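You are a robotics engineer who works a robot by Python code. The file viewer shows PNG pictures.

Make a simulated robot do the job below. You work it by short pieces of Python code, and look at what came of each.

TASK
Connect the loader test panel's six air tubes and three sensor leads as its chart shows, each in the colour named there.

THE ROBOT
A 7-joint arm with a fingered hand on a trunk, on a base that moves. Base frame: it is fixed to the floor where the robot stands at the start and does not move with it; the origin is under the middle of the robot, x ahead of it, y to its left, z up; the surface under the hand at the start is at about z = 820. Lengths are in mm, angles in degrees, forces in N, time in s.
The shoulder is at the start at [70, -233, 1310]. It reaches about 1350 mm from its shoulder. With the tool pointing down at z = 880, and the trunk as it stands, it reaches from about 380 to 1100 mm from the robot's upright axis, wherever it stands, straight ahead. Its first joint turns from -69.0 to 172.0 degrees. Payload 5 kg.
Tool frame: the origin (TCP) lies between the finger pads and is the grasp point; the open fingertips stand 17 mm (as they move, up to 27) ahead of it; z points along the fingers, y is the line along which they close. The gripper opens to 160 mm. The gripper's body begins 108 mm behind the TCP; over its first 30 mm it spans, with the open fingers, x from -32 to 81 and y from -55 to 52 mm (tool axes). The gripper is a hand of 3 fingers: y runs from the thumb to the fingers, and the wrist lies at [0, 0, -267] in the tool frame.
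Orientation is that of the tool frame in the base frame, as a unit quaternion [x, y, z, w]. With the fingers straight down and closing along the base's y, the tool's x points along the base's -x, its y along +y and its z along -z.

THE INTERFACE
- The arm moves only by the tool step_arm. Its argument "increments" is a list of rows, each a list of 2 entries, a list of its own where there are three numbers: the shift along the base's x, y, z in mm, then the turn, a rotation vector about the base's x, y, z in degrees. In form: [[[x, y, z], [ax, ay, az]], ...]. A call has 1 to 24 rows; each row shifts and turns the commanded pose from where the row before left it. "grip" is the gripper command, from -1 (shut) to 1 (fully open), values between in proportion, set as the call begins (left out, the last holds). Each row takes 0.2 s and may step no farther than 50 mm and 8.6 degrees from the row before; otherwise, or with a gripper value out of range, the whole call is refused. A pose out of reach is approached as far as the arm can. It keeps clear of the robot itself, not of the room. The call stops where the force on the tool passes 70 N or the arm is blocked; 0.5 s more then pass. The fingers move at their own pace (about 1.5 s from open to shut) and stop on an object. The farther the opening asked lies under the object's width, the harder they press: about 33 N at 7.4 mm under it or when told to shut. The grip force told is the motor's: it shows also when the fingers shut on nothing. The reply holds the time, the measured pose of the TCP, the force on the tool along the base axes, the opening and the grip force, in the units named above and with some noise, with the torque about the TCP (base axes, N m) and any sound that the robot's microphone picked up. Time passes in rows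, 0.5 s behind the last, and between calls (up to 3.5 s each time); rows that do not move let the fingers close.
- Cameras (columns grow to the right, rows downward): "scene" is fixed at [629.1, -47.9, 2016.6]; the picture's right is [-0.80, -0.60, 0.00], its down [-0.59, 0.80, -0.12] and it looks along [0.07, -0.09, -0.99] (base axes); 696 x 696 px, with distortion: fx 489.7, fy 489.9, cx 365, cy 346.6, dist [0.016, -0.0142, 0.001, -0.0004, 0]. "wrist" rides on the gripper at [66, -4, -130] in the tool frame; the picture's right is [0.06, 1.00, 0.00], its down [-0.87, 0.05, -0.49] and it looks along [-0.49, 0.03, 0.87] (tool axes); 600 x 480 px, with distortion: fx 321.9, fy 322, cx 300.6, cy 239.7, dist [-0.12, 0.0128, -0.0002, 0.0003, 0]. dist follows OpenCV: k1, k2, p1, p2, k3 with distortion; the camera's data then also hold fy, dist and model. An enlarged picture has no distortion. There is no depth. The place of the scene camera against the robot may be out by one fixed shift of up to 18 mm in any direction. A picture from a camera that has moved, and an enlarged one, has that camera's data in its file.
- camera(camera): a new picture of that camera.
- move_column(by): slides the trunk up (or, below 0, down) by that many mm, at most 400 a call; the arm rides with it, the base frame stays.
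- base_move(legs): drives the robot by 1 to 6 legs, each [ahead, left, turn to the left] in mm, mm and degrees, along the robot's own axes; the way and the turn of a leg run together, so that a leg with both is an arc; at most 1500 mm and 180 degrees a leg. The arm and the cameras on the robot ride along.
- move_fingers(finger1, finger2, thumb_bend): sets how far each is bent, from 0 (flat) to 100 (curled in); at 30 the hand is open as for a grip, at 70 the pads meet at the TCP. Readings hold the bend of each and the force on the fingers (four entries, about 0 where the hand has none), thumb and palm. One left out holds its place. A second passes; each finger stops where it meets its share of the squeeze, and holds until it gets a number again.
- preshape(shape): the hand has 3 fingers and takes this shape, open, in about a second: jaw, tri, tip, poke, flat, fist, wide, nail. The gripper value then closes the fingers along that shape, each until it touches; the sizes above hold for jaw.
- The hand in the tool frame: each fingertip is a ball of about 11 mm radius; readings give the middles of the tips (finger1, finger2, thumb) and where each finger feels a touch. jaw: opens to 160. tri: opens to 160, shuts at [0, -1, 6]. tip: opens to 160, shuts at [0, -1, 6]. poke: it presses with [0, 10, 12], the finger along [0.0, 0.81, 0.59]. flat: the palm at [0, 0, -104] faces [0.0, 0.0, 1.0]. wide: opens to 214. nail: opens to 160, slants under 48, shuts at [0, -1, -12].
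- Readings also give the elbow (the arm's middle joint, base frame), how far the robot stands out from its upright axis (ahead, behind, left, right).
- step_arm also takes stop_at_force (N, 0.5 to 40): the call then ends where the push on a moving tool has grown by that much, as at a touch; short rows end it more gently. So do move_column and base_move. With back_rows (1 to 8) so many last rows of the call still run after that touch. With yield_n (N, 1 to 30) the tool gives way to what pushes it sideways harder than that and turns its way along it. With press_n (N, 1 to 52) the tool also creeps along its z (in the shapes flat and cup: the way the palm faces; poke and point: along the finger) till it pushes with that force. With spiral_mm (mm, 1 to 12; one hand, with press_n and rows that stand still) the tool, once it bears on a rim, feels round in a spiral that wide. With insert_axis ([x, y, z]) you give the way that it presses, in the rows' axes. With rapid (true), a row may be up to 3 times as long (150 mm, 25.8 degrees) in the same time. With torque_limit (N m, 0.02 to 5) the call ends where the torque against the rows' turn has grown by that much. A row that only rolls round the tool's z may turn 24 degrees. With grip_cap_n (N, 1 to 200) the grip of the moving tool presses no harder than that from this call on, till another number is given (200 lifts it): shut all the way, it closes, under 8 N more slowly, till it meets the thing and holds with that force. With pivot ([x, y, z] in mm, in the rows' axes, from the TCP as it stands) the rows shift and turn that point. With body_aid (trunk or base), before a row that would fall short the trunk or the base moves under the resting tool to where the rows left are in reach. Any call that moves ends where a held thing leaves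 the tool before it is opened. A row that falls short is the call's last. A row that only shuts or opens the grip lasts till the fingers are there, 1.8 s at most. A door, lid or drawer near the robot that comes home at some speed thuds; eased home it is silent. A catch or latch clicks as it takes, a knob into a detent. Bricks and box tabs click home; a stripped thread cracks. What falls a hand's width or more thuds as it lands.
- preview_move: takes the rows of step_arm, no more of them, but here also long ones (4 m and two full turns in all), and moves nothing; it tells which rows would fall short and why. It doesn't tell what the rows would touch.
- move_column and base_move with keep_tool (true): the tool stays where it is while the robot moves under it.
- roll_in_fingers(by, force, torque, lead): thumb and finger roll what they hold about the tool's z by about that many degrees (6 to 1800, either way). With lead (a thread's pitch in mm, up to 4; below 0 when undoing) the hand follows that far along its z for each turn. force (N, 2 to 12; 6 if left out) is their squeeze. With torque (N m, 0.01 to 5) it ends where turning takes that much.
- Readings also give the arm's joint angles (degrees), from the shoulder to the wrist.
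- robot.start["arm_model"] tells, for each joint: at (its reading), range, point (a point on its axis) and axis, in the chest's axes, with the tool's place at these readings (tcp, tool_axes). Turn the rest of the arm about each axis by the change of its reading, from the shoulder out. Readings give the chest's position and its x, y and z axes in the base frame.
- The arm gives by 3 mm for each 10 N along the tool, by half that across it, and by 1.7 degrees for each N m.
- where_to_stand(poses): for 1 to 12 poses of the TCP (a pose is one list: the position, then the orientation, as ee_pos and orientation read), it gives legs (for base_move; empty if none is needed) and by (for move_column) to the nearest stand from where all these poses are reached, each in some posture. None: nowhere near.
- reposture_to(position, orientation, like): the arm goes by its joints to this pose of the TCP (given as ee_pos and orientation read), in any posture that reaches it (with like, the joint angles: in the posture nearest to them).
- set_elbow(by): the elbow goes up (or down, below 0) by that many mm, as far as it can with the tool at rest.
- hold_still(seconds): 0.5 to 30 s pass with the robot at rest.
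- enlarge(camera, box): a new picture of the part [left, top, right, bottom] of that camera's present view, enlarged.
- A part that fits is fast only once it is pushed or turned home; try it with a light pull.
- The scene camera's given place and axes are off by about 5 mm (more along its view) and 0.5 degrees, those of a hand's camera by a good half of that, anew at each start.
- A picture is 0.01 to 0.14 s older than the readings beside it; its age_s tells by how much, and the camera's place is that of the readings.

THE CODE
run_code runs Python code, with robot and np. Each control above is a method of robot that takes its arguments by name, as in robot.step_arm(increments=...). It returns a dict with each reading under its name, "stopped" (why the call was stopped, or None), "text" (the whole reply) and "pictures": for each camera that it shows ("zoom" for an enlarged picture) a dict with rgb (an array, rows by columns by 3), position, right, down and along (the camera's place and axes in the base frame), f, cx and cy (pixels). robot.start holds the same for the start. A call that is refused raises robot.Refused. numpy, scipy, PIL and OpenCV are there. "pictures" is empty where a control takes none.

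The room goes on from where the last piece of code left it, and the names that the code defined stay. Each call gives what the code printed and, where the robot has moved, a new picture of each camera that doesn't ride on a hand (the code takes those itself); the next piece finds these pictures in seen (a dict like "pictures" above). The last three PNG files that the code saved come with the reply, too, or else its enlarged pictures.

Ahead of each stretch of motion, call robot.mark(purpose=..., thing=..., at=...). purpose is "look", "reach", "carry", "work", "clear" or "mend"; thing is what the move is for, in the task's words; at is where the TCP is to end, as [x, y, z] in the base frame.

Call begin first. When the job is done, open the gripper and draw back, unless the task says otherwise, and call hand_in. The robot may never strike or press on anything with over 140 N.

Request:
begin()

```text
The code runs in /workdir/runs/start0.
clock: 0.0
ee_pos: [790.0, -92.9, 973.1]
orientation: [0.0, 1.0, 0.0, -0.001]
contact_force: [-0.2, -0.1, -0.8]
moment: [0.03, -0.01, 0.01]
opening: 159.9
grip_force: 0.0
shape: jaw
bend: [30.0, 30.0, 30.0]
finger forces: [0.0, 0.0, 0.0, 0.0, 0.0, 0.0]
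fingertips: [[15.4, 90.3, 6.8], [-15.2, 90.4, 6.7], [0.2, -91.6, 4.8]]
joint angles: [98.5, 27.7, -99.4, 96.5, -83.8, 6.6, 68.6]
elbow: [576.5, -460.4, 1381.2]
trunk travel left (down, up): [-700.0, 240.0]
robot x, y, heading: [1.1, 0.8, -0.1]
stands out: [848.0, 280.0, 280.0, 551.0]
chest position: [7.1, -3.0, 1308.0]
chest axes: [[1.0, 0.0, -0.0052], [0.0, 1.0, 0.0031], [0.0052, -0.0031, 1.0]]
at 0 s; pictures: scene
```

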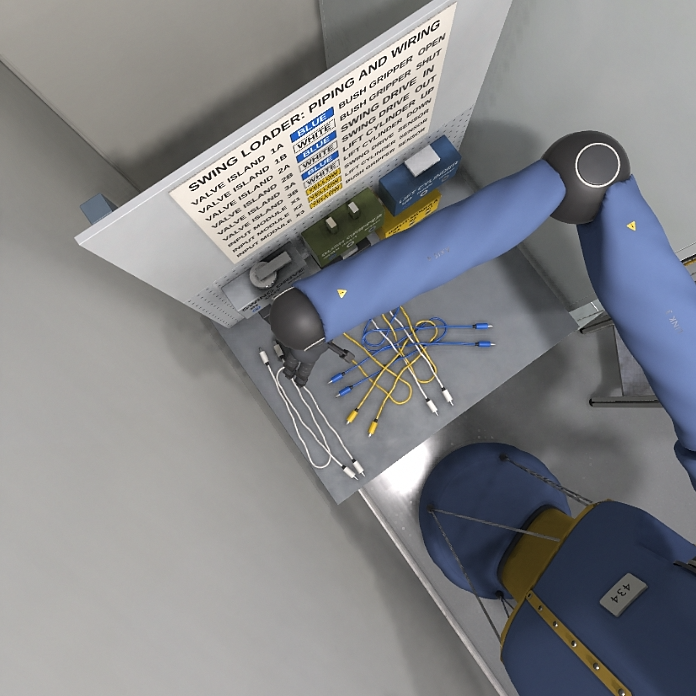

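```python
import numpy as np, cv2
from PIL import Image
print(robot.start.keys())
print(robot.start['arm_model'])
p=robot.start['pictures']['scene']
print({k:v for k,v in p.items() if k!='rgb'})
def save(p,name,sc=1):
    im=Image.fromarray(np.asarray(p['rgb']).astype(np.uint8))
    if sc!=1: im=im.resize((int(im.width*sc),int(im.height*sc)),Image.LANCZOS)
    im.save(name)
r=robot.enlarge(camera='scene',box=[160,0,470,290]); save(r['pictures']['zoom'],'a.png'); print(r['pictures']['zoom']['rgb'].shape)
r=robot.enlarge(camera='scene',box=[240,270,520,510]); save(r['pictures']['zoom'],'b.png')
r=robot.camera(camera='wrist'); save(r['pictures']['wrist'],'c.png',1.5); w0=r['pictures']['wrist']; print({k:v for k,v in w0.items() if k!='rgb'})
```

```text
dict_keys(['stopped', 'text', 'clock', 'ee_pos', 'orientation', 'contact_force', 'moment', 'opening', 'grip_force', 'shape', 'bend', 'finger forces', 'fingertips', 'joint angles', 'elbow', 'trunk travel left (down, up)', 'robot x, y, heading', 'stands out', 'chest position', 'chest axes', 'pictures', 'arm_model'])
{'at': [98.54, 27.7, -99.37, 96.55, -83.83, 6.63, 68.62], 'range': [[-66.0, 170.0], [-23.0, 147.0], [-147.0, 147.0], [2.0, 144.0], [-84.0, 84.0], [-115.0, 115.0], [-172.0, 172.0]], 'point': [[63.2, -141.2, 1.3], [63.2, -229.1, 1.6], [210.6, -307.4, 24.7], [572.6, -457.0, 75.3], [766.6, -80.2, 34.1], [777.6, -84.7, -59.4], [778.1, -85.0, -114.4]], 'axis': [[0.0, -1.0, 0.0031], [0.1536, -0.0031, -0.9881], [0.8749, -0.4644, 0.1374], [-0.0767, 0.1473, 0.9861], [0.9237, -0.3618, 0.1259], [0.3649, 0.931, -0.0017], [0.0092, -0.0054, -0.9999]], 'slides': [False, False, False, False, False, False, False], 'tcp': [780.1, -86.1, -326.1], 'tool_axes': [[-1.0, 0.0003, -0.0092], [0.0003, 1.0, -0.0054], [0.0092, -0.0054, -0.9999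]]}
{'position': array([ 629.1,  -47.9, 2016.6]), 'right': array([-0.8026, -0.5965,  0.    ]), 'down': array([-0.5925,  0.7973, -0.1151]), 'along': array([ 0.0687, -0.0924, -0.9934]), 'f': 489.7, 'cx': 365.0, 'cy': 346.6, 'fy': 489.9, 'dist': array([ 0.016 , -0.0142,  0.001 , -0.0004,  0.    ]), 'model': 'radial', 'age_s': 0.111}
(696, 696, 3)
{'position': array([ 723.8,  -96.8, 1104.7]), 'right': array([-6.200e-02,  9.981e-01,  8.000e-04]), 'down': array([0.8692, 0.0536, 0.4916]), 'along': array([ 0.4906,  0.0312, -0.8709]), 'f': 321.9, 'cx': 300.6, 'cy': 239.7, 'fy': 322.0, 'dist': array([-0.12  ,  0.0128, -0.0002,  0.0003,  0.    ]), 'model': 'radial', 'age_s': 0.119}
at 0 s; pictures: a.png, b.png, c.png
```

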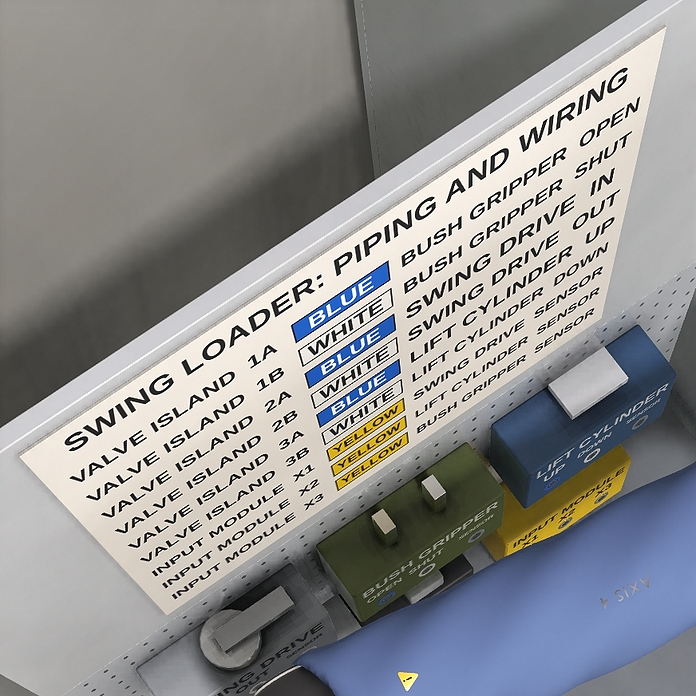

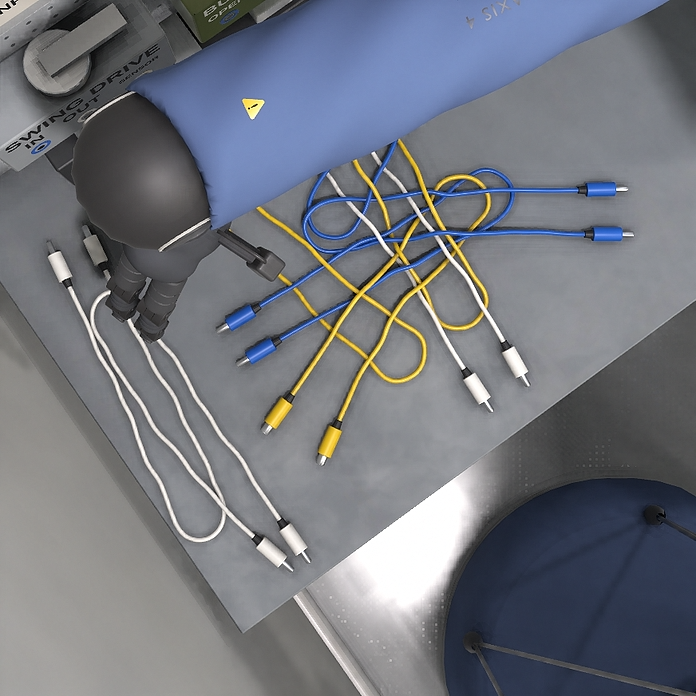

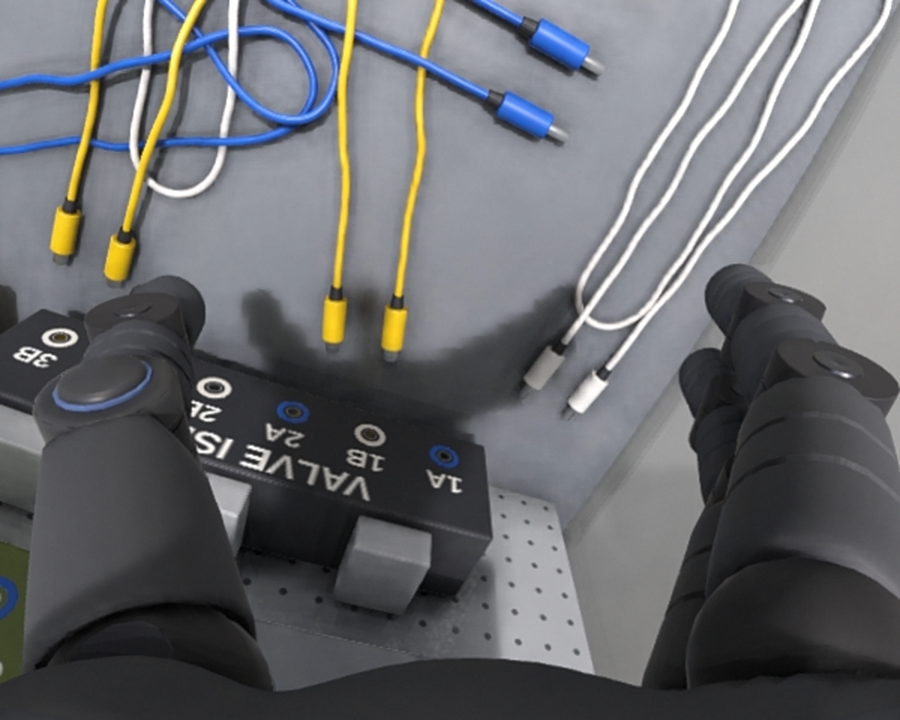

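```python
from scipy.spatial.transform import Rotation as Rot
def ray(p,u,v):
    f=p['f']; fy=p.get('fy',f)
    K=np.array([[f,0,p['cx']],[0,fy,p['cy']],[0,0,1.]])
    d=p.get('dist',None)
    if d is None: d=np.zeros(5)
    x=cv2.undistortPointsIter(np.array([[[u,v]]],float),K,np.array(d,float),None,None,(cv2.TERM_CRITERIA_COUNT|cv2.TERM_CRITERIA_EPS,50,1e-9))[0,0]
    r=x[0]*np.array(p['right'])+x[1]*np.array(p['down'])+np.array(p['along'])
    return np.array(p['position'],float), r/np.linalg.norm(r)
def onz(p,u,v,z):
    o,d=ray(p,u,v); return o+d*(z-o[2])/d[2]
def proj(p,X):
    X=np.atleast_2d(np.array(X,float))-np.array(p['position'])
    c=np.stack([X@np.array(p['right']),X@np.array(p['down']),X@np.array(p['along'])],1)
    x=c[:,0]/c[:,2]; y=c[:,1]/c[:,2]
    d=p.get('dist',None)
    if d is not None:
        k1,k2,p1,p2,k3=d; r2=x*x+y*y
        s=1+k1*r2+k2*r2**2+k3*r2**3
        x,y=x*s+2*p1*x*y+p2*(r2+2*x*x), y*s+p1*(r2+2*y*y)+2*p2*x*y
    return np.stack([p['f']*x+p['cx'],p.get('fy',p['f'])*y+p['cy']],1)
def tri(rays):
    A=np.zeros((3,3));b=np.zeros(3)
    for o,d in rays:
        M=np.eye(3)-np.outer(d,d);A+=M;b+=M@o
    X=np.linalg.solve(A,b)
    return X,[float(np.linalg.norm(np.cross(X-o,d))) for o,d in rays]
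np.set_printoptions(precision=2,suppress=True,linewidth=150)
s0=robot.start['pictures']['scene']
for n,(u,v) in dict(fl=(338,503),bl=(218,330),fr=(580,328),br=(470,172)).items(): print(n,onz(s0,u,v,820))
r=robot.enlarge(camera='scene',box=[350,125,470,245]); z1=r['pictures']['zoom']; save(z1,'a.png',1.4); print({k:v for k,v in z1.items() if k!='rgb'})
r=robot.enlarge(camera='scene',box=[290,175,410,295]); z2=r['pictures']['zoom']; save(z2,'b.png',1.4)
r=robot.enlarge(camera='scene',box=[205,230,325,350]); z3=r['pictures']['zoom']; save(z3,'c.png',1.4)
```

```text
fl [540.98 177.8  820.  ]
bl [1027.37   23.84  820.  ]
fr [ 314.01 -512.66  820.  ]
br [ 764.49 -681.16  820.  ]
{'position': array([ 629.1,  -47.9, 2016.6]), 'right': array([-0.8, -0.6,  0. ]), 'down': array([-0.59,  0.8 , -0.12]), 'along': array([ 0.07, -0.09, -0.99]), 'f': 2842.3, 'cx': 86.7, 'cy': 1284.6, 'age_s': 0.111}
at 0 s; pictures: a.png, b.png, c.png
```

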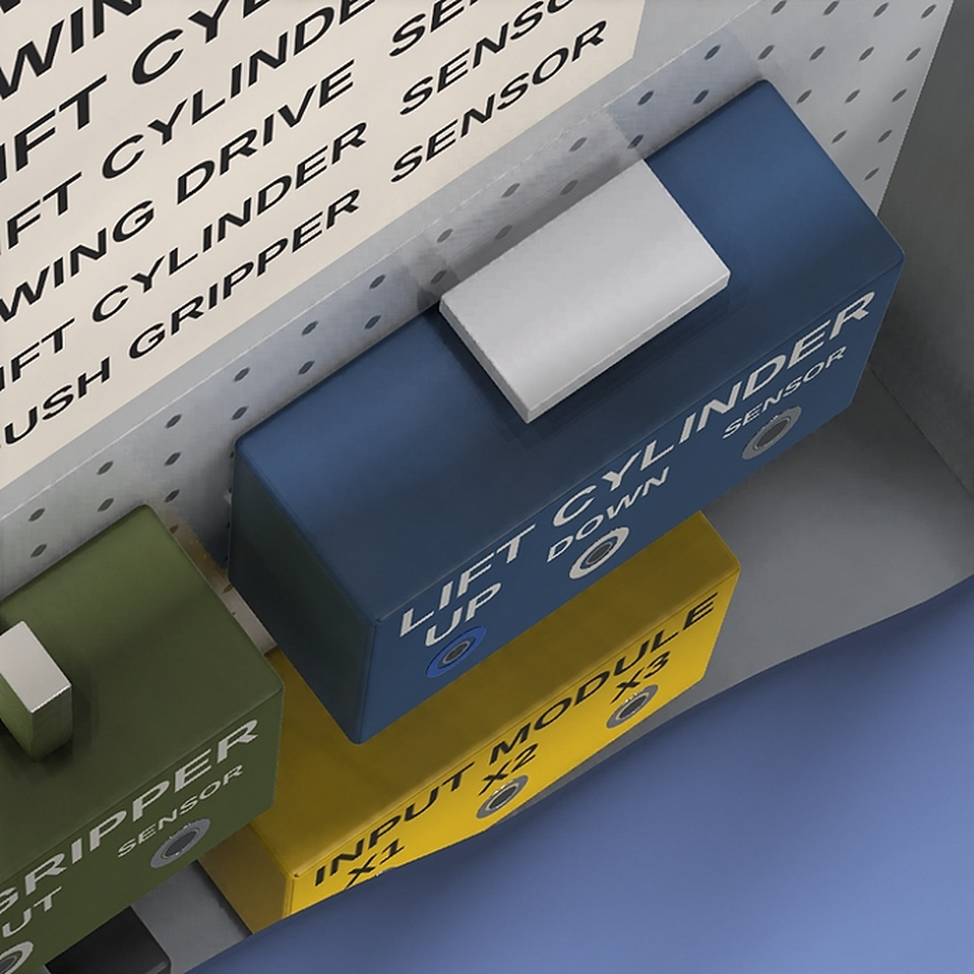

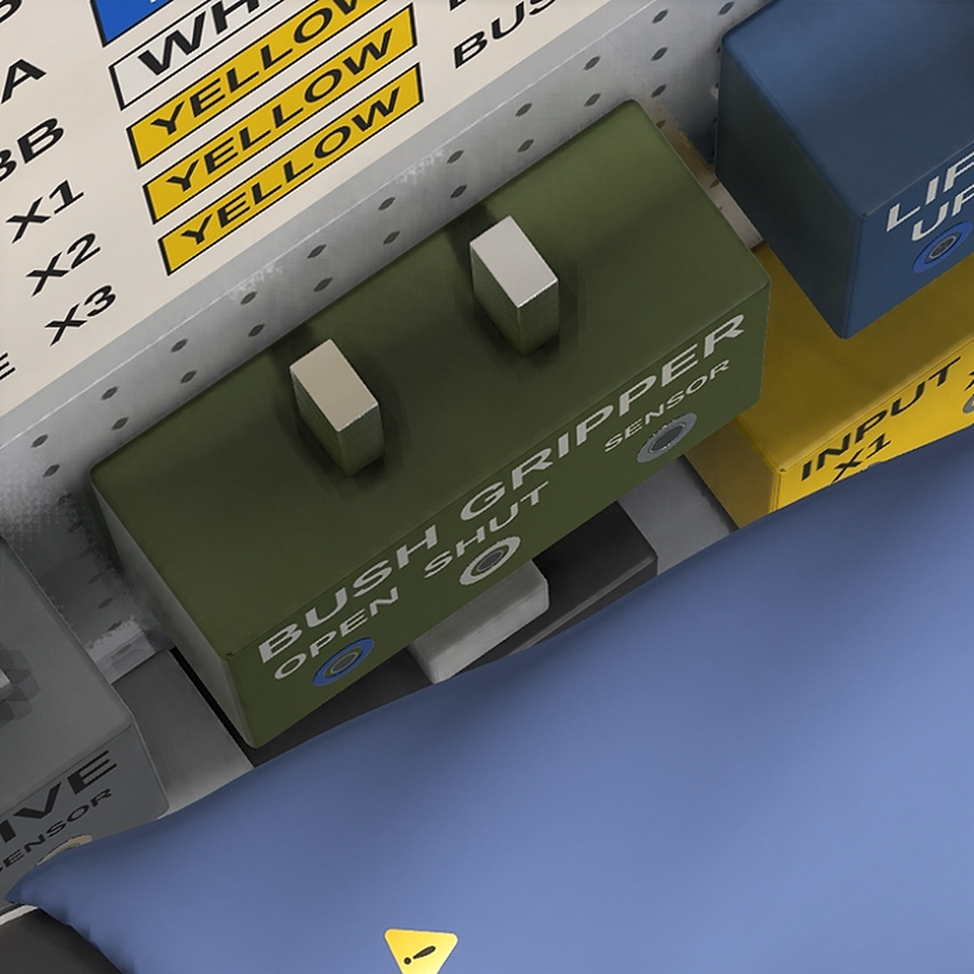

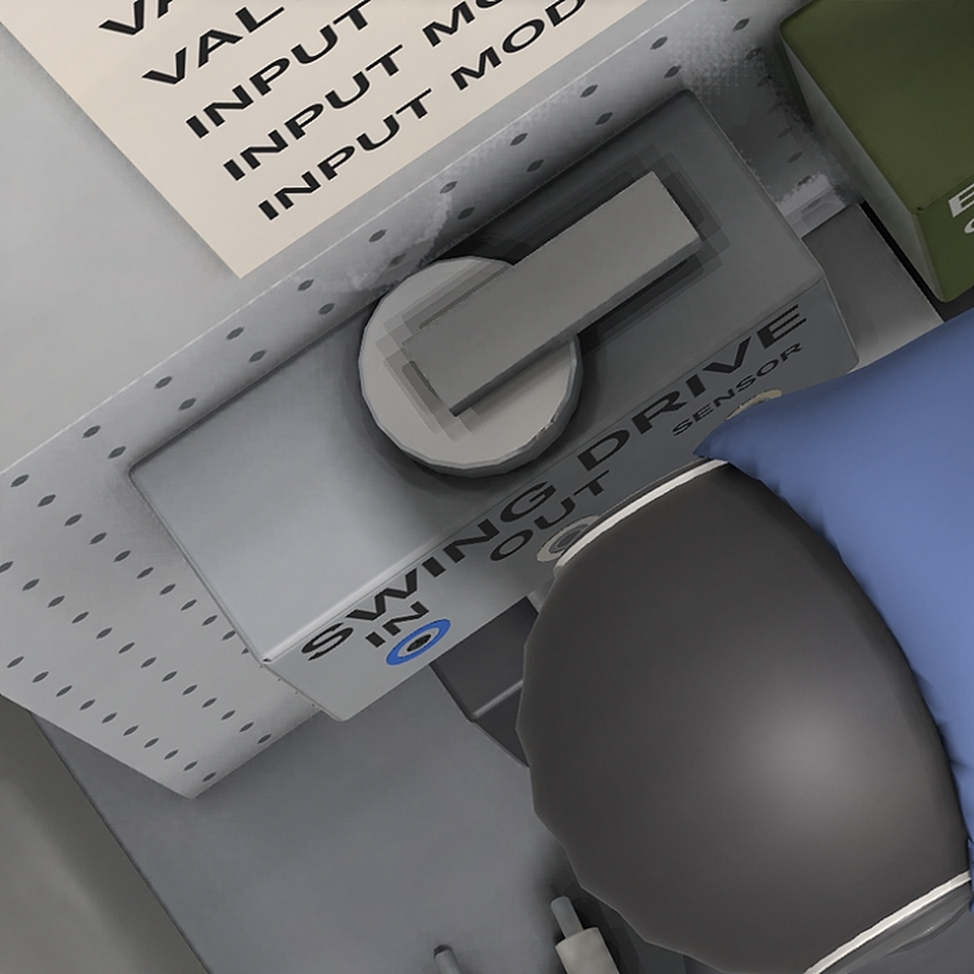

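```python
r=robot.enlarge(camera='wrist',box=[190,150,430,342]); z4=r['pictures']['zoom']; save(z4,'a.png',1.5); print({k:v for k,v in z4.items() if k!='rgb'}, z4['rgb'].shape)
r=robot.enlarge(camera='wrist',box=[290,0,440,120]); z5=r['pictures']['zoom']; save(z5,'b.png',1.5)
r=robot.enlarge(camera='scene',box=[320,300,500,480]); z6=r['pictures']['zoom']; save(z6,'c.png',1.5)
```

```text
{'position': array([ 723.8,  -96.8, 1104.7]), 'right': array([-0.06,  1.  ,  0.  ]), 'down': array([0.87, 0.05, 0.49]), 'along': array([ 0.49,  0.03, -0.87]), 'f': 778.2, 'cx': 275.7, 'cy': 223.1, 'age_s': 0.119} (479, 600, 3)
at 0 s; pictures: a.png, b.png, c.png
```

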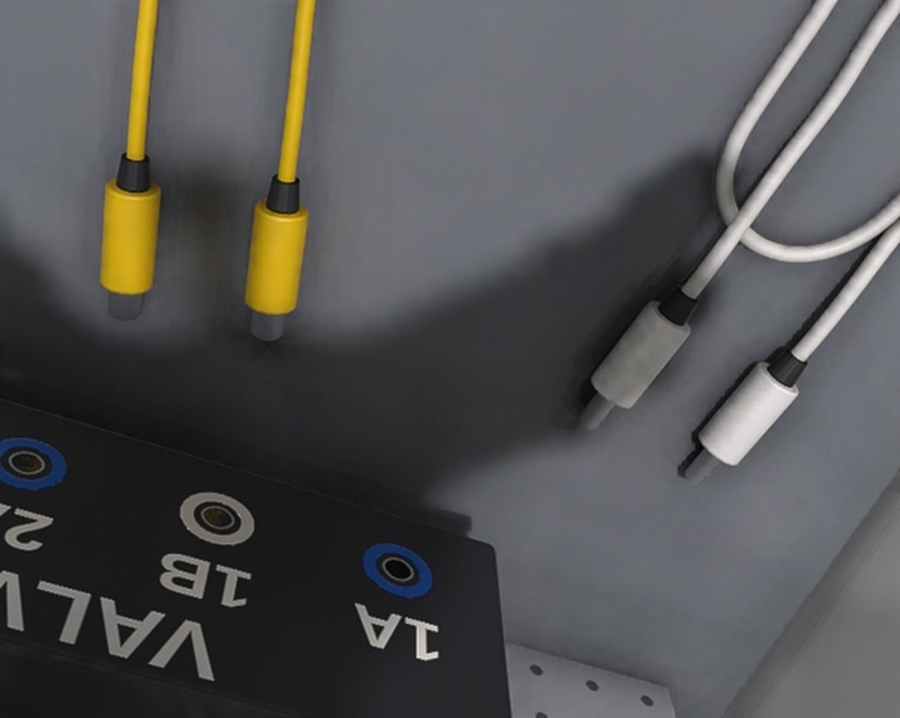

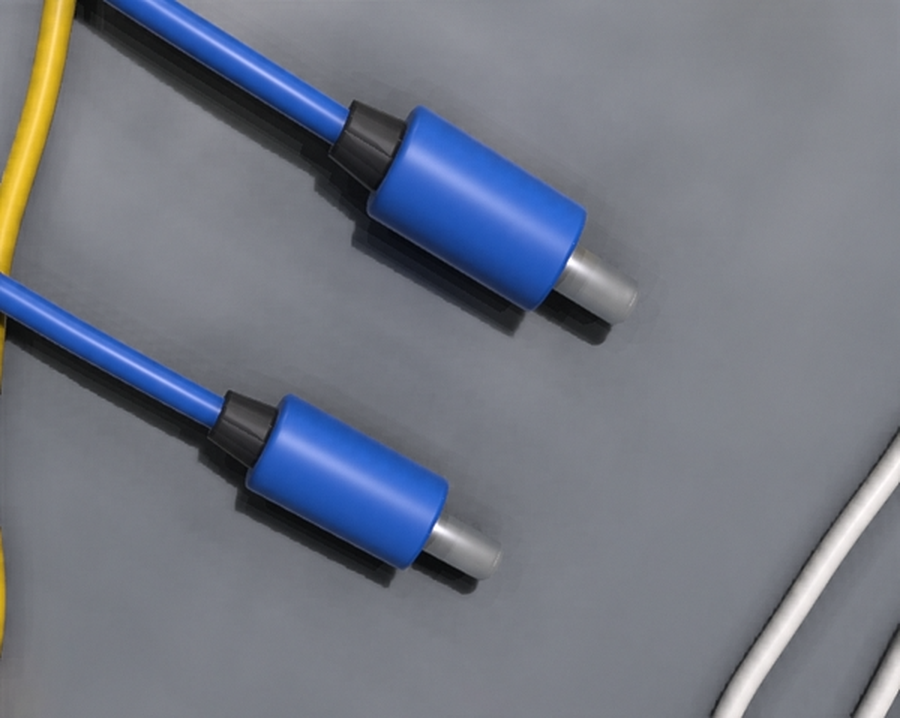

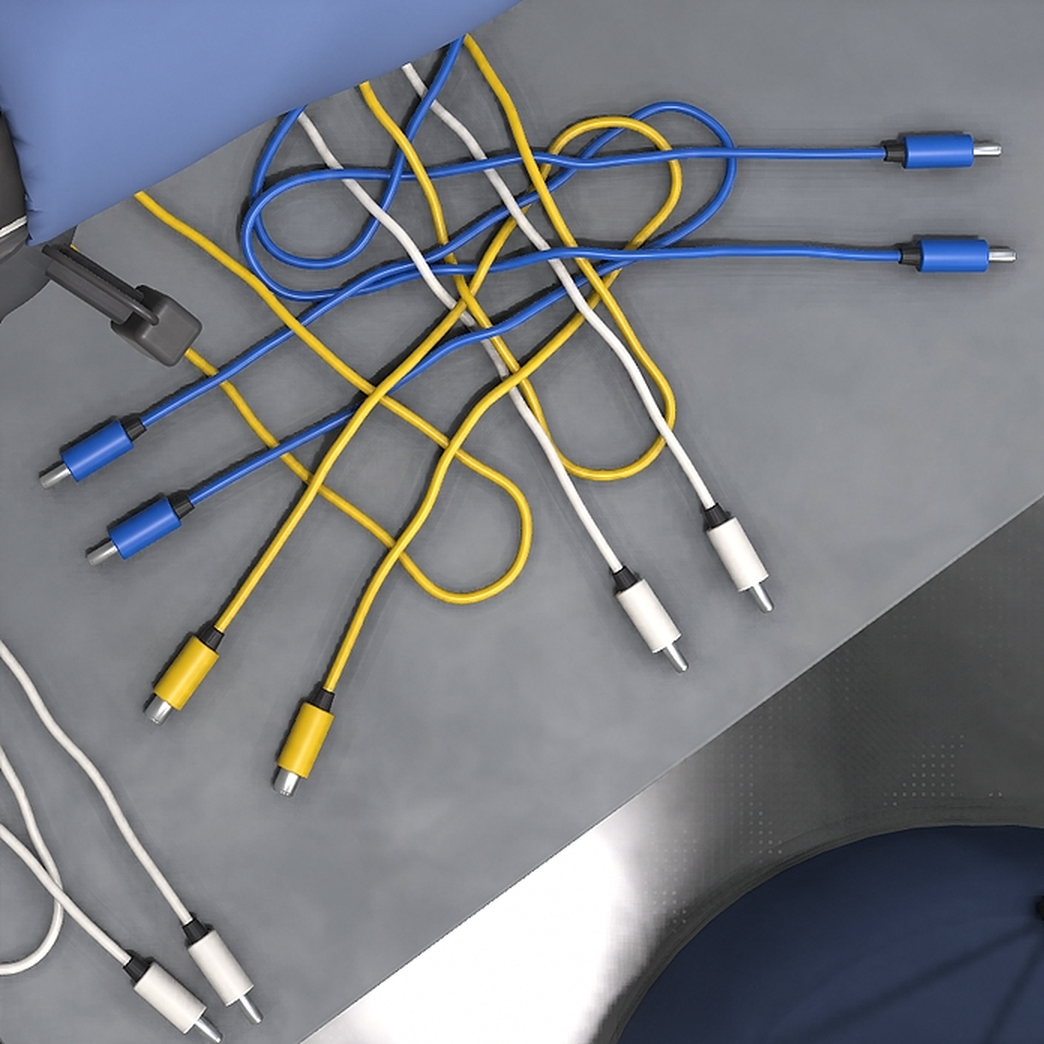

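```python
def R_(p,u,v,sc): return ray(p,(u+0.5)/sc-0.5,(v+0.5)/sc-0.5)
print(tri([R_(z5,630,303,1.5),R_(z6,90,556,1.5)]))
print(tri([R_(z5,492,563,1.5),R_(z6,44,480,1.5)]))
print(tri([R_(z5,478,208,1.5),R_(z6,144,526,1.5)]))
print(tri([R_(z5,348,480,1.5),R_(z6,97,450,1.5)]))
print('panel corner',tri([R_(z4,668,688,1.5),R_(z3,191,797,1.4)]))
print('valve top left front',tri([R_(w0,491,538,1.5),R_(z3,474,720,1.4)]))
print('OPEN',tri([R_(w0,0,597,1.5),R_(z2,343,662,1.4)]))
def onzs(p,u,v,sc,z):
    o,d=R_(p,u,v,sc); return o+d*(z-o[2])/d[2]
for z in (828,):
    a=[onzs(z5,*q,1.5,z) for q in [(630,303),(561,260),(390,158),(340,127),(417,106),(368,210),(585,212),(533,310),(580,248),(555,290)]]
    print(np.array(a))
    print('pin',np.linalg.norm(a[0]-a[1]),'body',np.linalg.norm(a[1]-a[2]),'boot',np.linalg.norm(a[2]-a[3]),'dia',np.linalg.norm(a[4]-a[5]),np.linalg.norm(a[6]-a[7]),'pin d',np.linalg.norm(a[8]-a[9]))
```

```text
(array([700.7 , -18.44, 818.66]), [3.3074788770907806, 3.307478877090974])
(array([735.71, -33.33, 825.66]), [3.924332943572923, 3.9243329435731003])
(array([689.91, -41.54, 807.25]), [2.941927245284479, 2.9419272452845577])
(array([726.38, -55.9 , 808.8 ]), [3.739512824696331, 3.739512824696479])
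panel corner (array([1006.89,    4.47,  828.5 ]), [0.016458406921693387, 0.01645840692175729])
valve top left front (array([923.59, -63.54, 935.83]), [0.008648891813909104, 0.008648891813952847])
OPEN (array([ 869.52, -247.49, 1022.5 ]), [5.6061070791533005, 5.606107079153174])
[[704.3  -19.52 828.  ]
 [699.75 -30.61 828.  ]
 [689.42 -57.   828.  ]
 [686.36 -64.48 828.  ]
 [683.37 -54.16 828.  ]
 [695.58 -59.2  828.  ]
 [693.9  -28.38 828.  ]
 [706.02 -33.44 828.  ]
 [698.16 -28.19 828.  ]
 [703.4  -30.74 828.  ]]
pin 11.987922958261393 body 28.33466796958311 boot 8.079817503826435 dia 13.210280471373558 13.140990182181032 pin d 5.828068862323338
at 0 s; pictures: none, as the robot has not moved
```

```python
r=robot.enlarge(camera='scene',box=[355,295,455,395]); save(r['pictures']['zoom'],'a.png',1.5)
r=robot.enlarge(camera='wrist',box=[0,0,250,200]); z7=r['pictures']['zoom']; save(z7,'b.png',1.6)
r=robot.enlarge(camera='scene',box=[245,335,395,485]); z8=r['pictures']['zoom']; save(z8,'c.png',1.5)
```

```text
at 0 s; pictures: a.png, b.png, c.png
```

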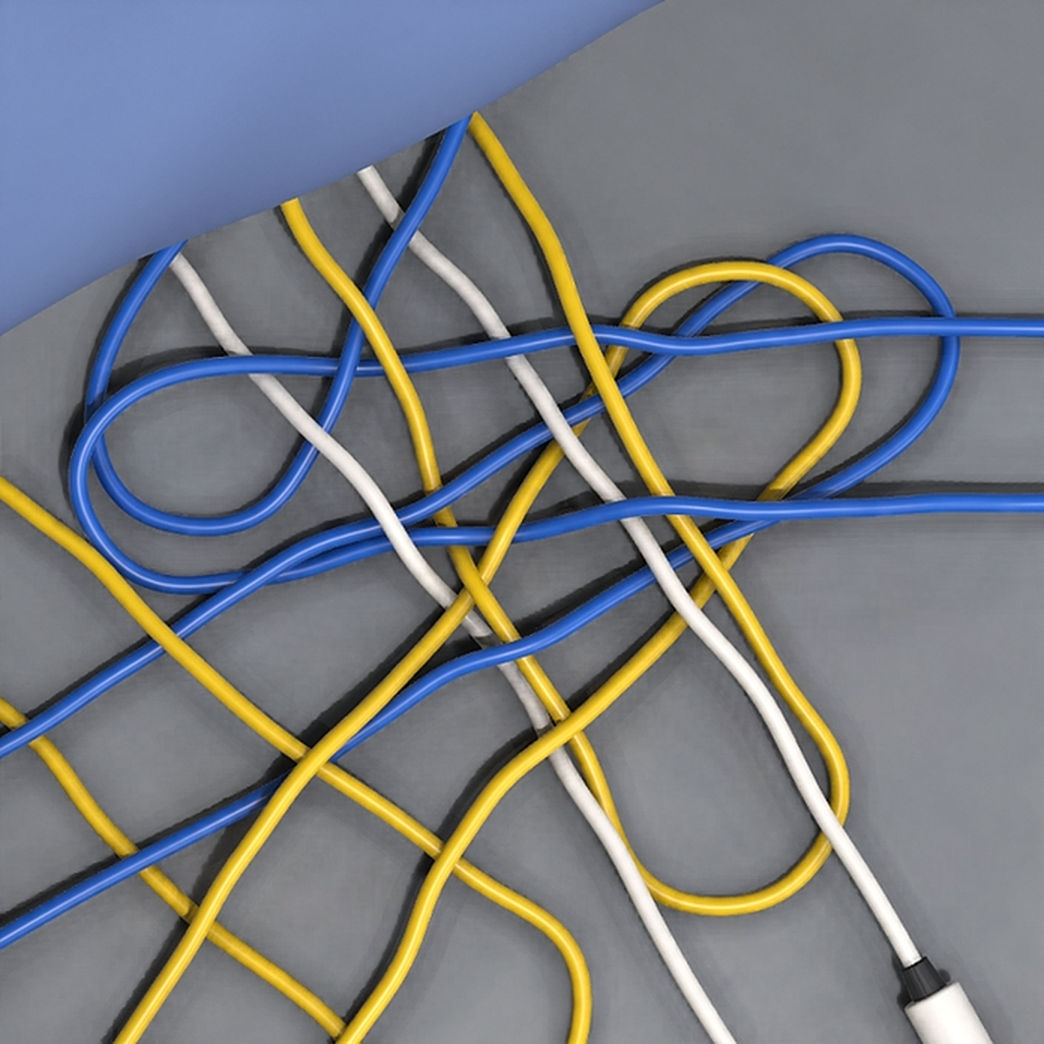

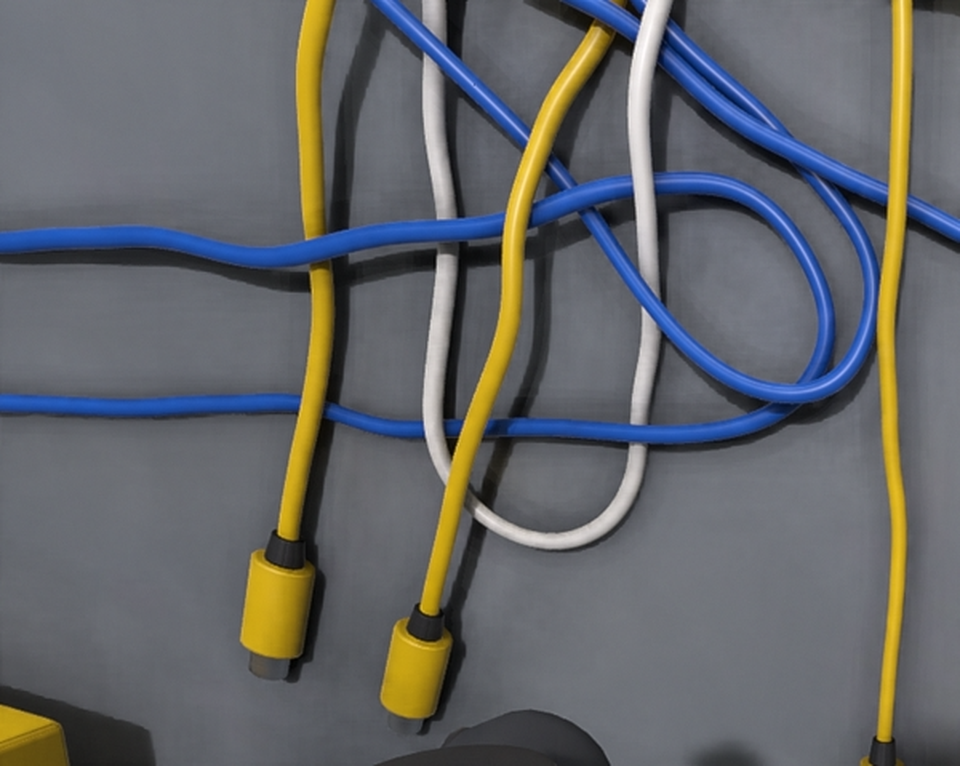

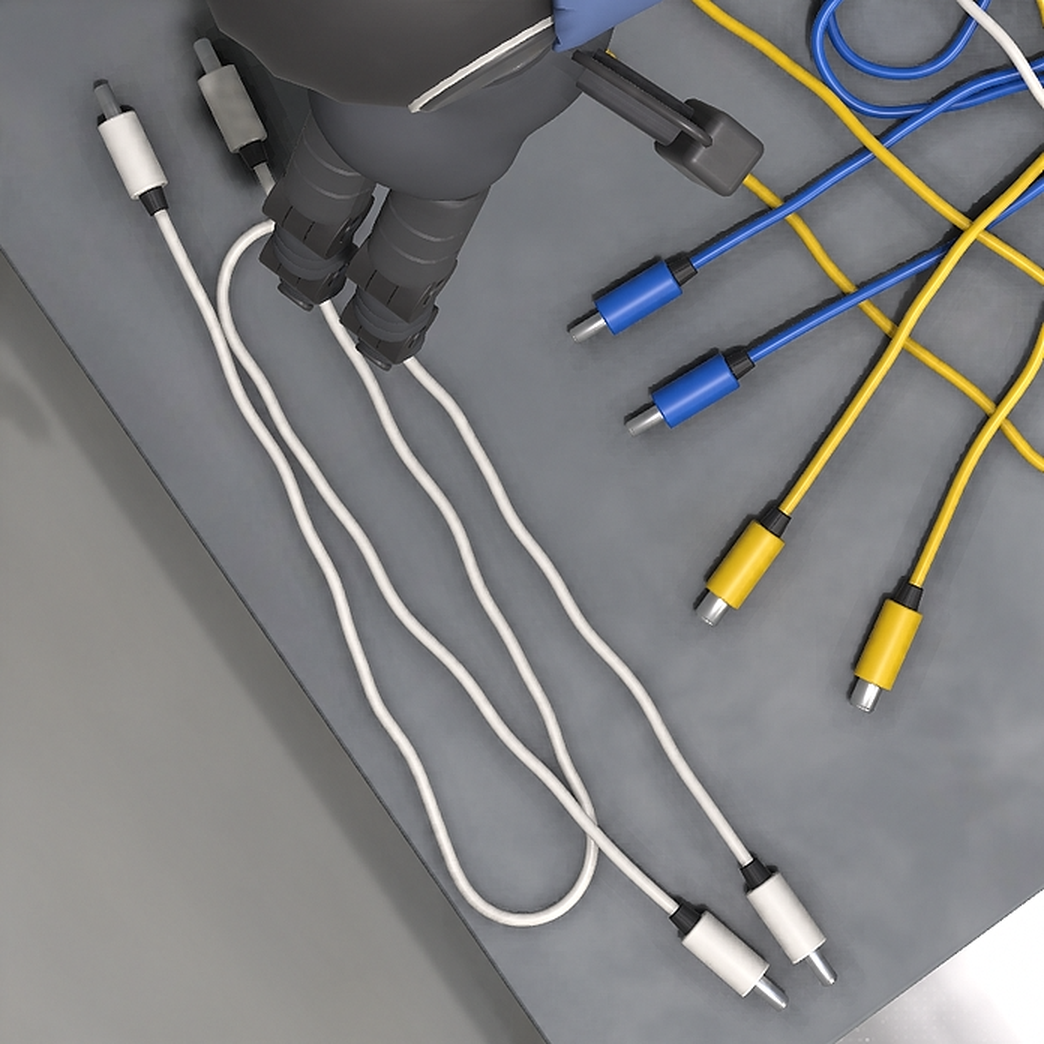

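```python
vs={'1A':(444,456),'1B':(370,434),'2A':(293,411),'2B':(213,387),'3B':(60,337)}
for z in (870,885,900):
    P=np.array([onzs(w0,*q,1.5,z) for q in vs.values()]); d=P[-1]-P[0]
    print(z,P[0],np.degrees(np.arctan2(d[1],d[0])),np.linalg.norm(np.diff(P,axis=0),axis=1))
# upper row in scene
up={'IN':(z3,418,642),'OUT':(z3,569,540),'OPEN':(z2,343,662),'SHUT':(z2,490,562),'GS':(z2,667,438),'UP':(z1,456,652),'DOWN':(z1,599,553),'LS':(z1,771,433)}
for z in (1000,1022):
    P=np.array([onzs(q[0],q[1],q[2],1.4,z) for q in up.values()]); d=P[-1]-P[0]
    print(z,np.degrees(np.arctan2(d[1],d[0])),np.linalg.norm(np.diff(P,axis=0),axis=1)); print(P)
for n,(t,b) in dict(W1a=((588,425),(678,302)),W1b=((690,478),(790,368)),Y1a=((125,315),(134,170)),Y1b=((266,337),(284,190))).items():
    T=onzs(z4,*t,1.5,827);B=onzs(z4,*b,1.5,827);print(n,T,B,np.degrees(np.arctan2(*(T-B)[1::-1])),np.linalg.norm(T-B))
```

```text
870 [925.99 -88.58 870.  ] -106.99938833061238 [48.65 48.49 49.38 96.8 ]
885 [913.07 -89.1  885.  ] -106.99938833061238 [45.54 45.4  46.23 90.61]
900 [900.14 -89.63 900.  ] -106.99938833061238 [42.43 42.3  43.07 84.42]
1000 -107.74941934589543 [ 47.1  148.14  47.15  57.72  90.48  47.26  57.38]
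[[ 930.39  -70.1  1000.  ]
 [ 915.49 -114.78 1000.  ]
 [ 870.88 -256.04 1000.  ]
 [ 856.11 -300.81 1000.  ]
 [ 838.8  -355.87 1000.  ]
 [ 811.18 -442.03 1000.  ]
 [ 796.75 -487.04 1000.  ]
 [ 779.43 -541.74 1000.  ]]
1022 -107.74941934589545 [ 46.08 144.93  46.13  56.47  88.52  46.24  56.14]
[[ 923.87  -69.62 1022.  ]
 [ 909.29 -113.33 1022.  ]
 [ 865.65 -251.53 1022.  ]
 [ 851.2  -295.34 1022.  ]
 [ 834.26 -349.21 1022.  ]
 [ 807.24 -433.5  1022.  ]
 [ 793.12 -477.53 1022.  ]
 [ 776.17 -531.05 1022.  ]]
W1a [906.67 -35.35 827.  ] [865.72 -16.56 827.  ] -24.65004355536748 45.05570290526198
W1b [923.39  -2.94 827.  ] [884.34  18.08 827.  ] -28.283206340756788 44.34292669775885
Y1a [ 878.87 -165.21  827.  ] [ 836.79 -160.46  827.  ] -6.435646447145789 42.3544197003241
Y1b [ 883.38 -127.15  827.  ] [ 839.88 -122.56  827.  ] -6.02364156287925 43.73858026739696
at 0 s; pictures: none, as the robot has not moved
```

```python
TH=np.radians(-17.5)
U=np.array([np.cos(TH),np.sin(TH),0]);V=np.array([-np.sin(TH),np.cos(TH),0]);K=np.array([0,0,1.])
def P2B(u,v,z): return u*U+v*V+z*K
def B2P(X): X=np.array(X,float); return np.stack([X@U,X@V,X@K],-1)
robot.mark(purpose='reach',thing='white air tube plug',at=[886,-26,831])
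r=robot.preshape(shape='tip'); print(r['text'])
w=robot.camera(camera='wrist')['pictures']['wrist']; save(w,'a.png',1.5)
save(robot.enlarge(camera='scene',box=[250,300,370,420])['pictures']['zoom'],'b.png')
```

```text
clock: 0.9
ee_pos: [789.7, -92.9, 973.2]
orientation: [0.0, 1.0, 0.001, -0.001]
contact_force: [0.9, 0.9, 0.1]
moment: [0.0, 0.0, -0.01]
opening: 159.9
grip_force: 0.1
shape: tip
bend: [30.0, 30.0, 30.0]
finger forces: [0.1, 0.0, 0.0, 0.1, 0.0, 0.0]
fingertips: [[15.4, 90.3, 6.8], [-15.2, 90.4, 6.7], [0.2, -91.6, 4.8]]
joint angles: [98.5, 27.7, -99.3, 96.6, -83.8, 6.7, 68.6]
elbow: [579.6, -463.3, 1382.7]
trunk travel left (down, up): [-700.0, 240.0]
robot x, y, heading: [1.1, 0.8, -0.1]
stands out: [848.0, 280.0, 280.0, 551.0]
chest position: [7.0, -3.0, 1308.0]
chest axes: [[1.0, 0.0, -0.0051], [0.0, 1.0, 0.0031], [0.0051, -0.0031, 1.0]]
at 1 s; pictures: scene, a.png, b.png
```

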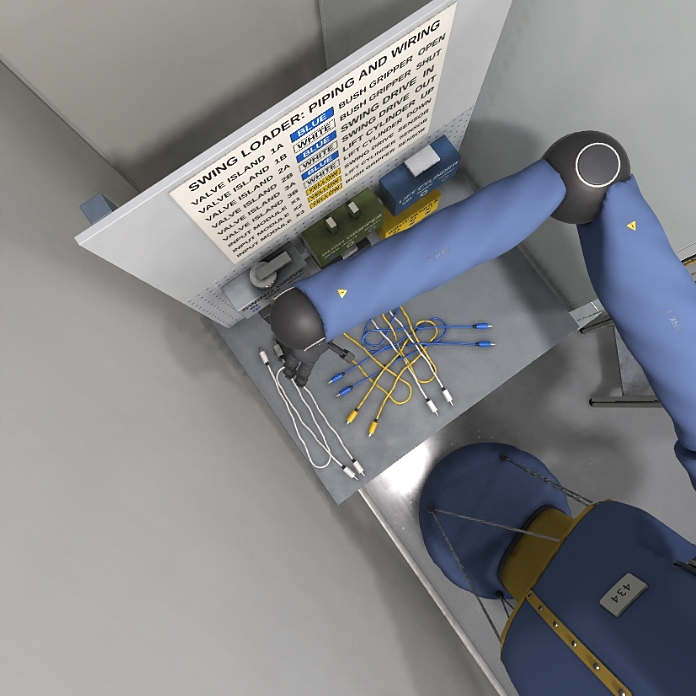

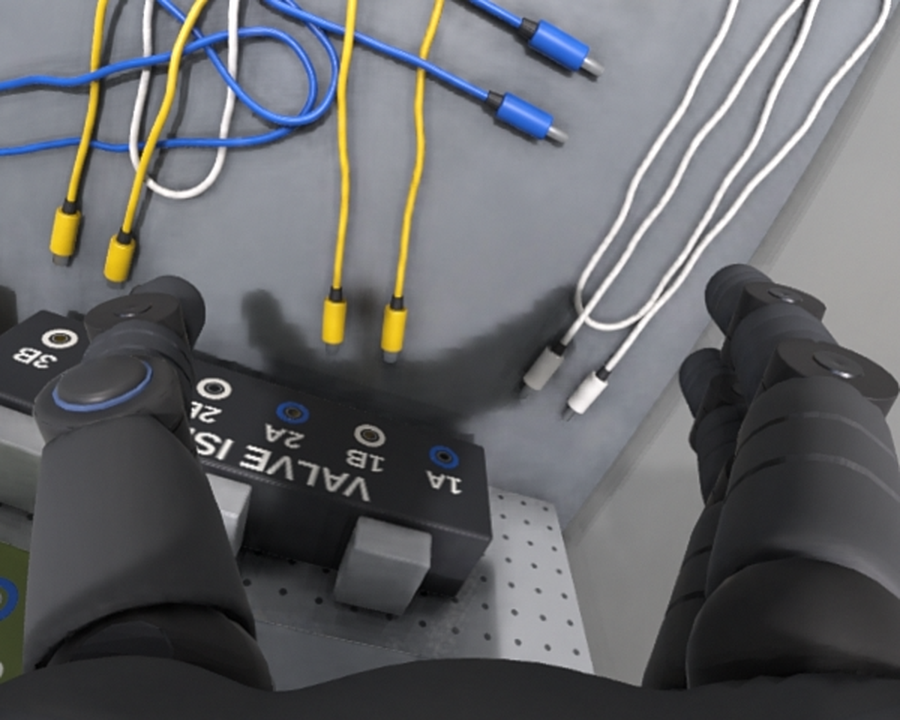

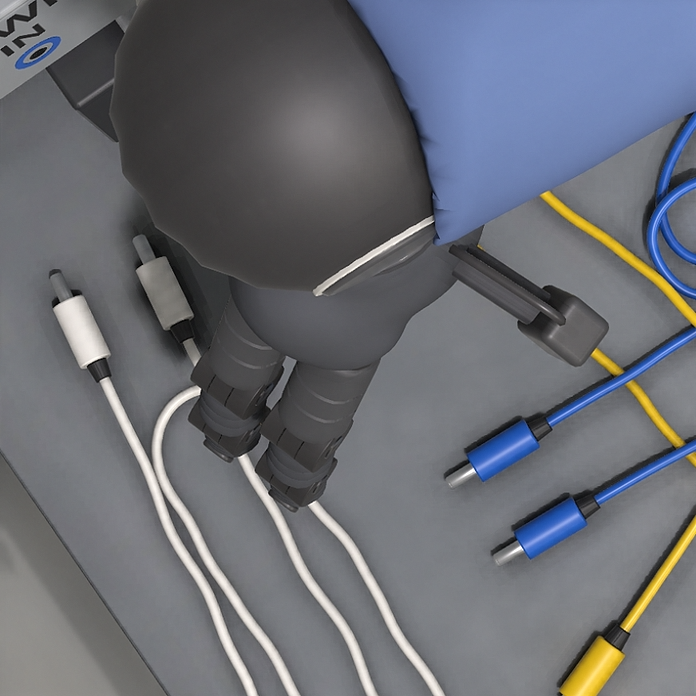

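```python
S={'r':r}
def ori(h,a,roll=0):
    h=np.radians(h);a=np.radians(a)
    p=np.array([np.cos(h),np.sin(h),0])
    z=np.sin(a)*p-np.cos(a)*K; x=-np.cos(a)*p-np.sin(a)*K; y=np.cross(z,x)
    R=Rot.from_matrix(np.stack([x,y,z],1))
    return Rot.from_rotvec(p*np.radians(roll))*R
def cur():
    r=S['r']; return np.array(r['ee_pos'],float),Rot.from_quat(r['orientation'])
def rows_between(p0,R0,p1,R1,step=40,ang=7.5,n=None):
    d=np.array(p1,float)-p0; rv=np.degrees((R1*R0.inv()).as_rotvec())
    if n is None: n=max(1,int(np.ceil(max(np.linalg.norm(d)/step,np.linalg.norm(rv)/ang))))
    return [[(d/n).tolist(),(rv/n).tolist()] for _ in range(n)]
def brief(r):
    print('t',r['clock'],'P',B2P(r['ee_pos']),'F(uvz)',B2P(r['contact_force']),'M',r['moment'],'open',r['opening'],'gf',r['grip_force'],'J',r['joint angles'],'stop:',r['stopped'])
def step(rows,quiet=False,**kw):
    r=robot.step_arm(increments=rows,**kw); S['r']=r
    if not quiet: brief(r)
    return r
def gv(op): return float(np.clip(op/80-1,-1,1))
# chart rectified on the board plane
zc=robot.enlarge(camera='scene',box=[160,0,470,290])['pictures']['zoom']
vv,zz=np.meshgrid(np.linspace(300,-320,1240),np.linspace(1480,1080,800))
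X=P2B(965,0,0)+vv[...,None]*V+zz[...,None]*K
q=proj(zc,X.reshape(-1,3)).reshape(800,1240,2).astype(np.float32)
Image.fromarray(cv2.remap(np.asarray(zc['rgb']),q[...,0],q[...,1],cv2.INTER_CUBIC)).save('a.png')
p0,R0=cur()
pl=np.array([886.5,-26,827]); R1=ori(-24.6,35)
p1=pl-R1.apply([0,0,75])
print(p1,robot.preview_move(increments=rows_between(p0,R0,p1,R1))['text'])
```

```text
[847.39  -8.09 888.44] every row is in reach
fingertips at the last pose, as now bent (base frame): [[877.0, 79.0, 877.0], [899.0, 68.0, 894.0], [811.0, -91.0, 887.0]]
at 1 s; pictures: scene, a.png
```

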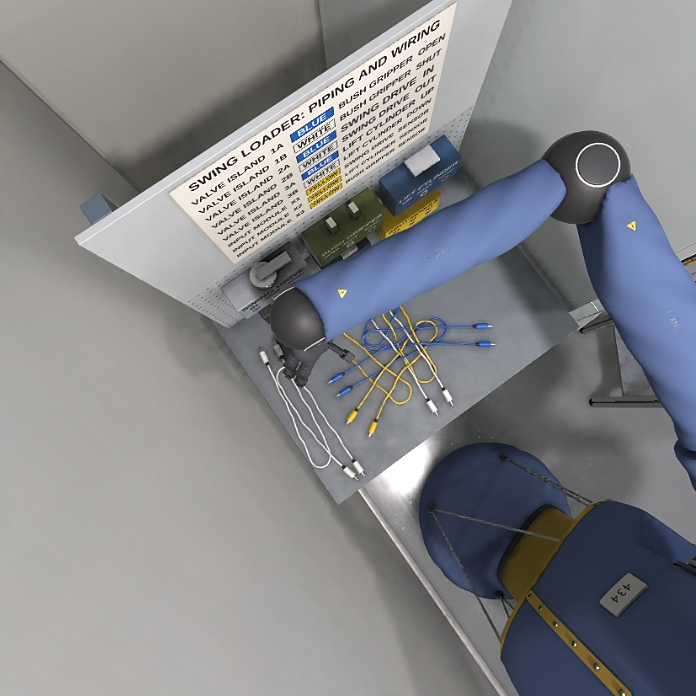

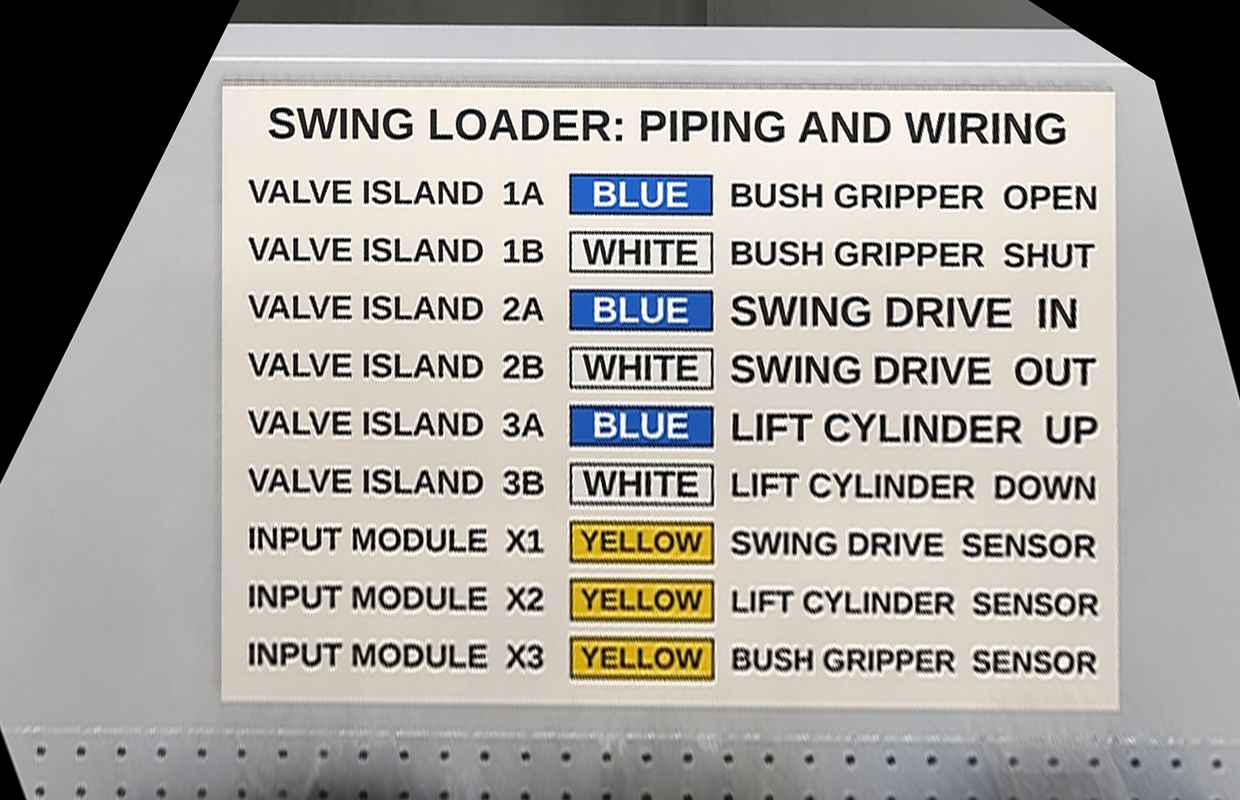

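```python
PICS=[]
def wpic(tag=''):
    r=robot.camera(camera='wrist'); p=r['pictures']['wrist']; p['tag']=tag; p['r']={k:v for k,v in r.items() if k!='pictures'}; PICS.append(p); return p
w0['r']={k:v for k,v in robot.start.items() if k!='pictures'}
robot.mark(purpose='reach',thing='white air tube plug',at=[886,-26,831])
p1=pl-R1.apply([0,0,80])
r=step(rows_between(p0,R0,p1,R1,n=7),grip=gv(34)); print(r['text'])
w1=wpic('W1a pre'); save(w1,'a.png',1.5); print(w1['r'].keys())
```

```text
t 3.4 P [806.92 251.17 894.4 ] F(uvz) [ 0.09 -0.29 -0.3 ] M [0.03, 0.01, 0.0] open 34.1 gf 0.1 J [102.9, 8.0, -120.9, 99.4, -74.7, -23.8, 116.8] stop: None
clock: 3.4
ee_pos: [845.1, -3.1, 894.4]
orientation: [0.203, 0.932, -0.065, 0.293]
contact_force: [0.0, -0.3, -0.3]
moment: [0.03, 0.01, 0.0]
opening: 34.1
grip_force: 0.1
shape: tip
bend: [63.0, 63.0, 61.0]
finger forces: [0.1, 0.0, 0.0, 0.1, 0.0, 0.1]
fingertips: [[15.5, 24.5, 6.2], [-15.7, 24.7, 5.8], [0.0, -27.7, 3.8]]
joint angles: [102.9, 8.0, -120.9, 99.4, -74.7, -23.8, 116.8]
elbow: [620.9, -281.3, 1415.5]
joints allow a turn about the tool's z of: [60.0, -300.0]
trunk travel left (down, up): [-700.0, 240.0]
robot x, y, heading: [1.1, 0.8, -0.1]
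stands out: [888.0, 280.0, 280.0, 362.0]
chest position: [5.4, -2.6, 1308.7]
chest axes: [[1.0, 0.0002, -0.0052], [-0.0002, 1.0, 0.0018], [0.0052, -0.0018, 1.0]]
dict_keys(['stopped', 'text', 'taken'])
at 3 s; pictures: scene, a.png
```

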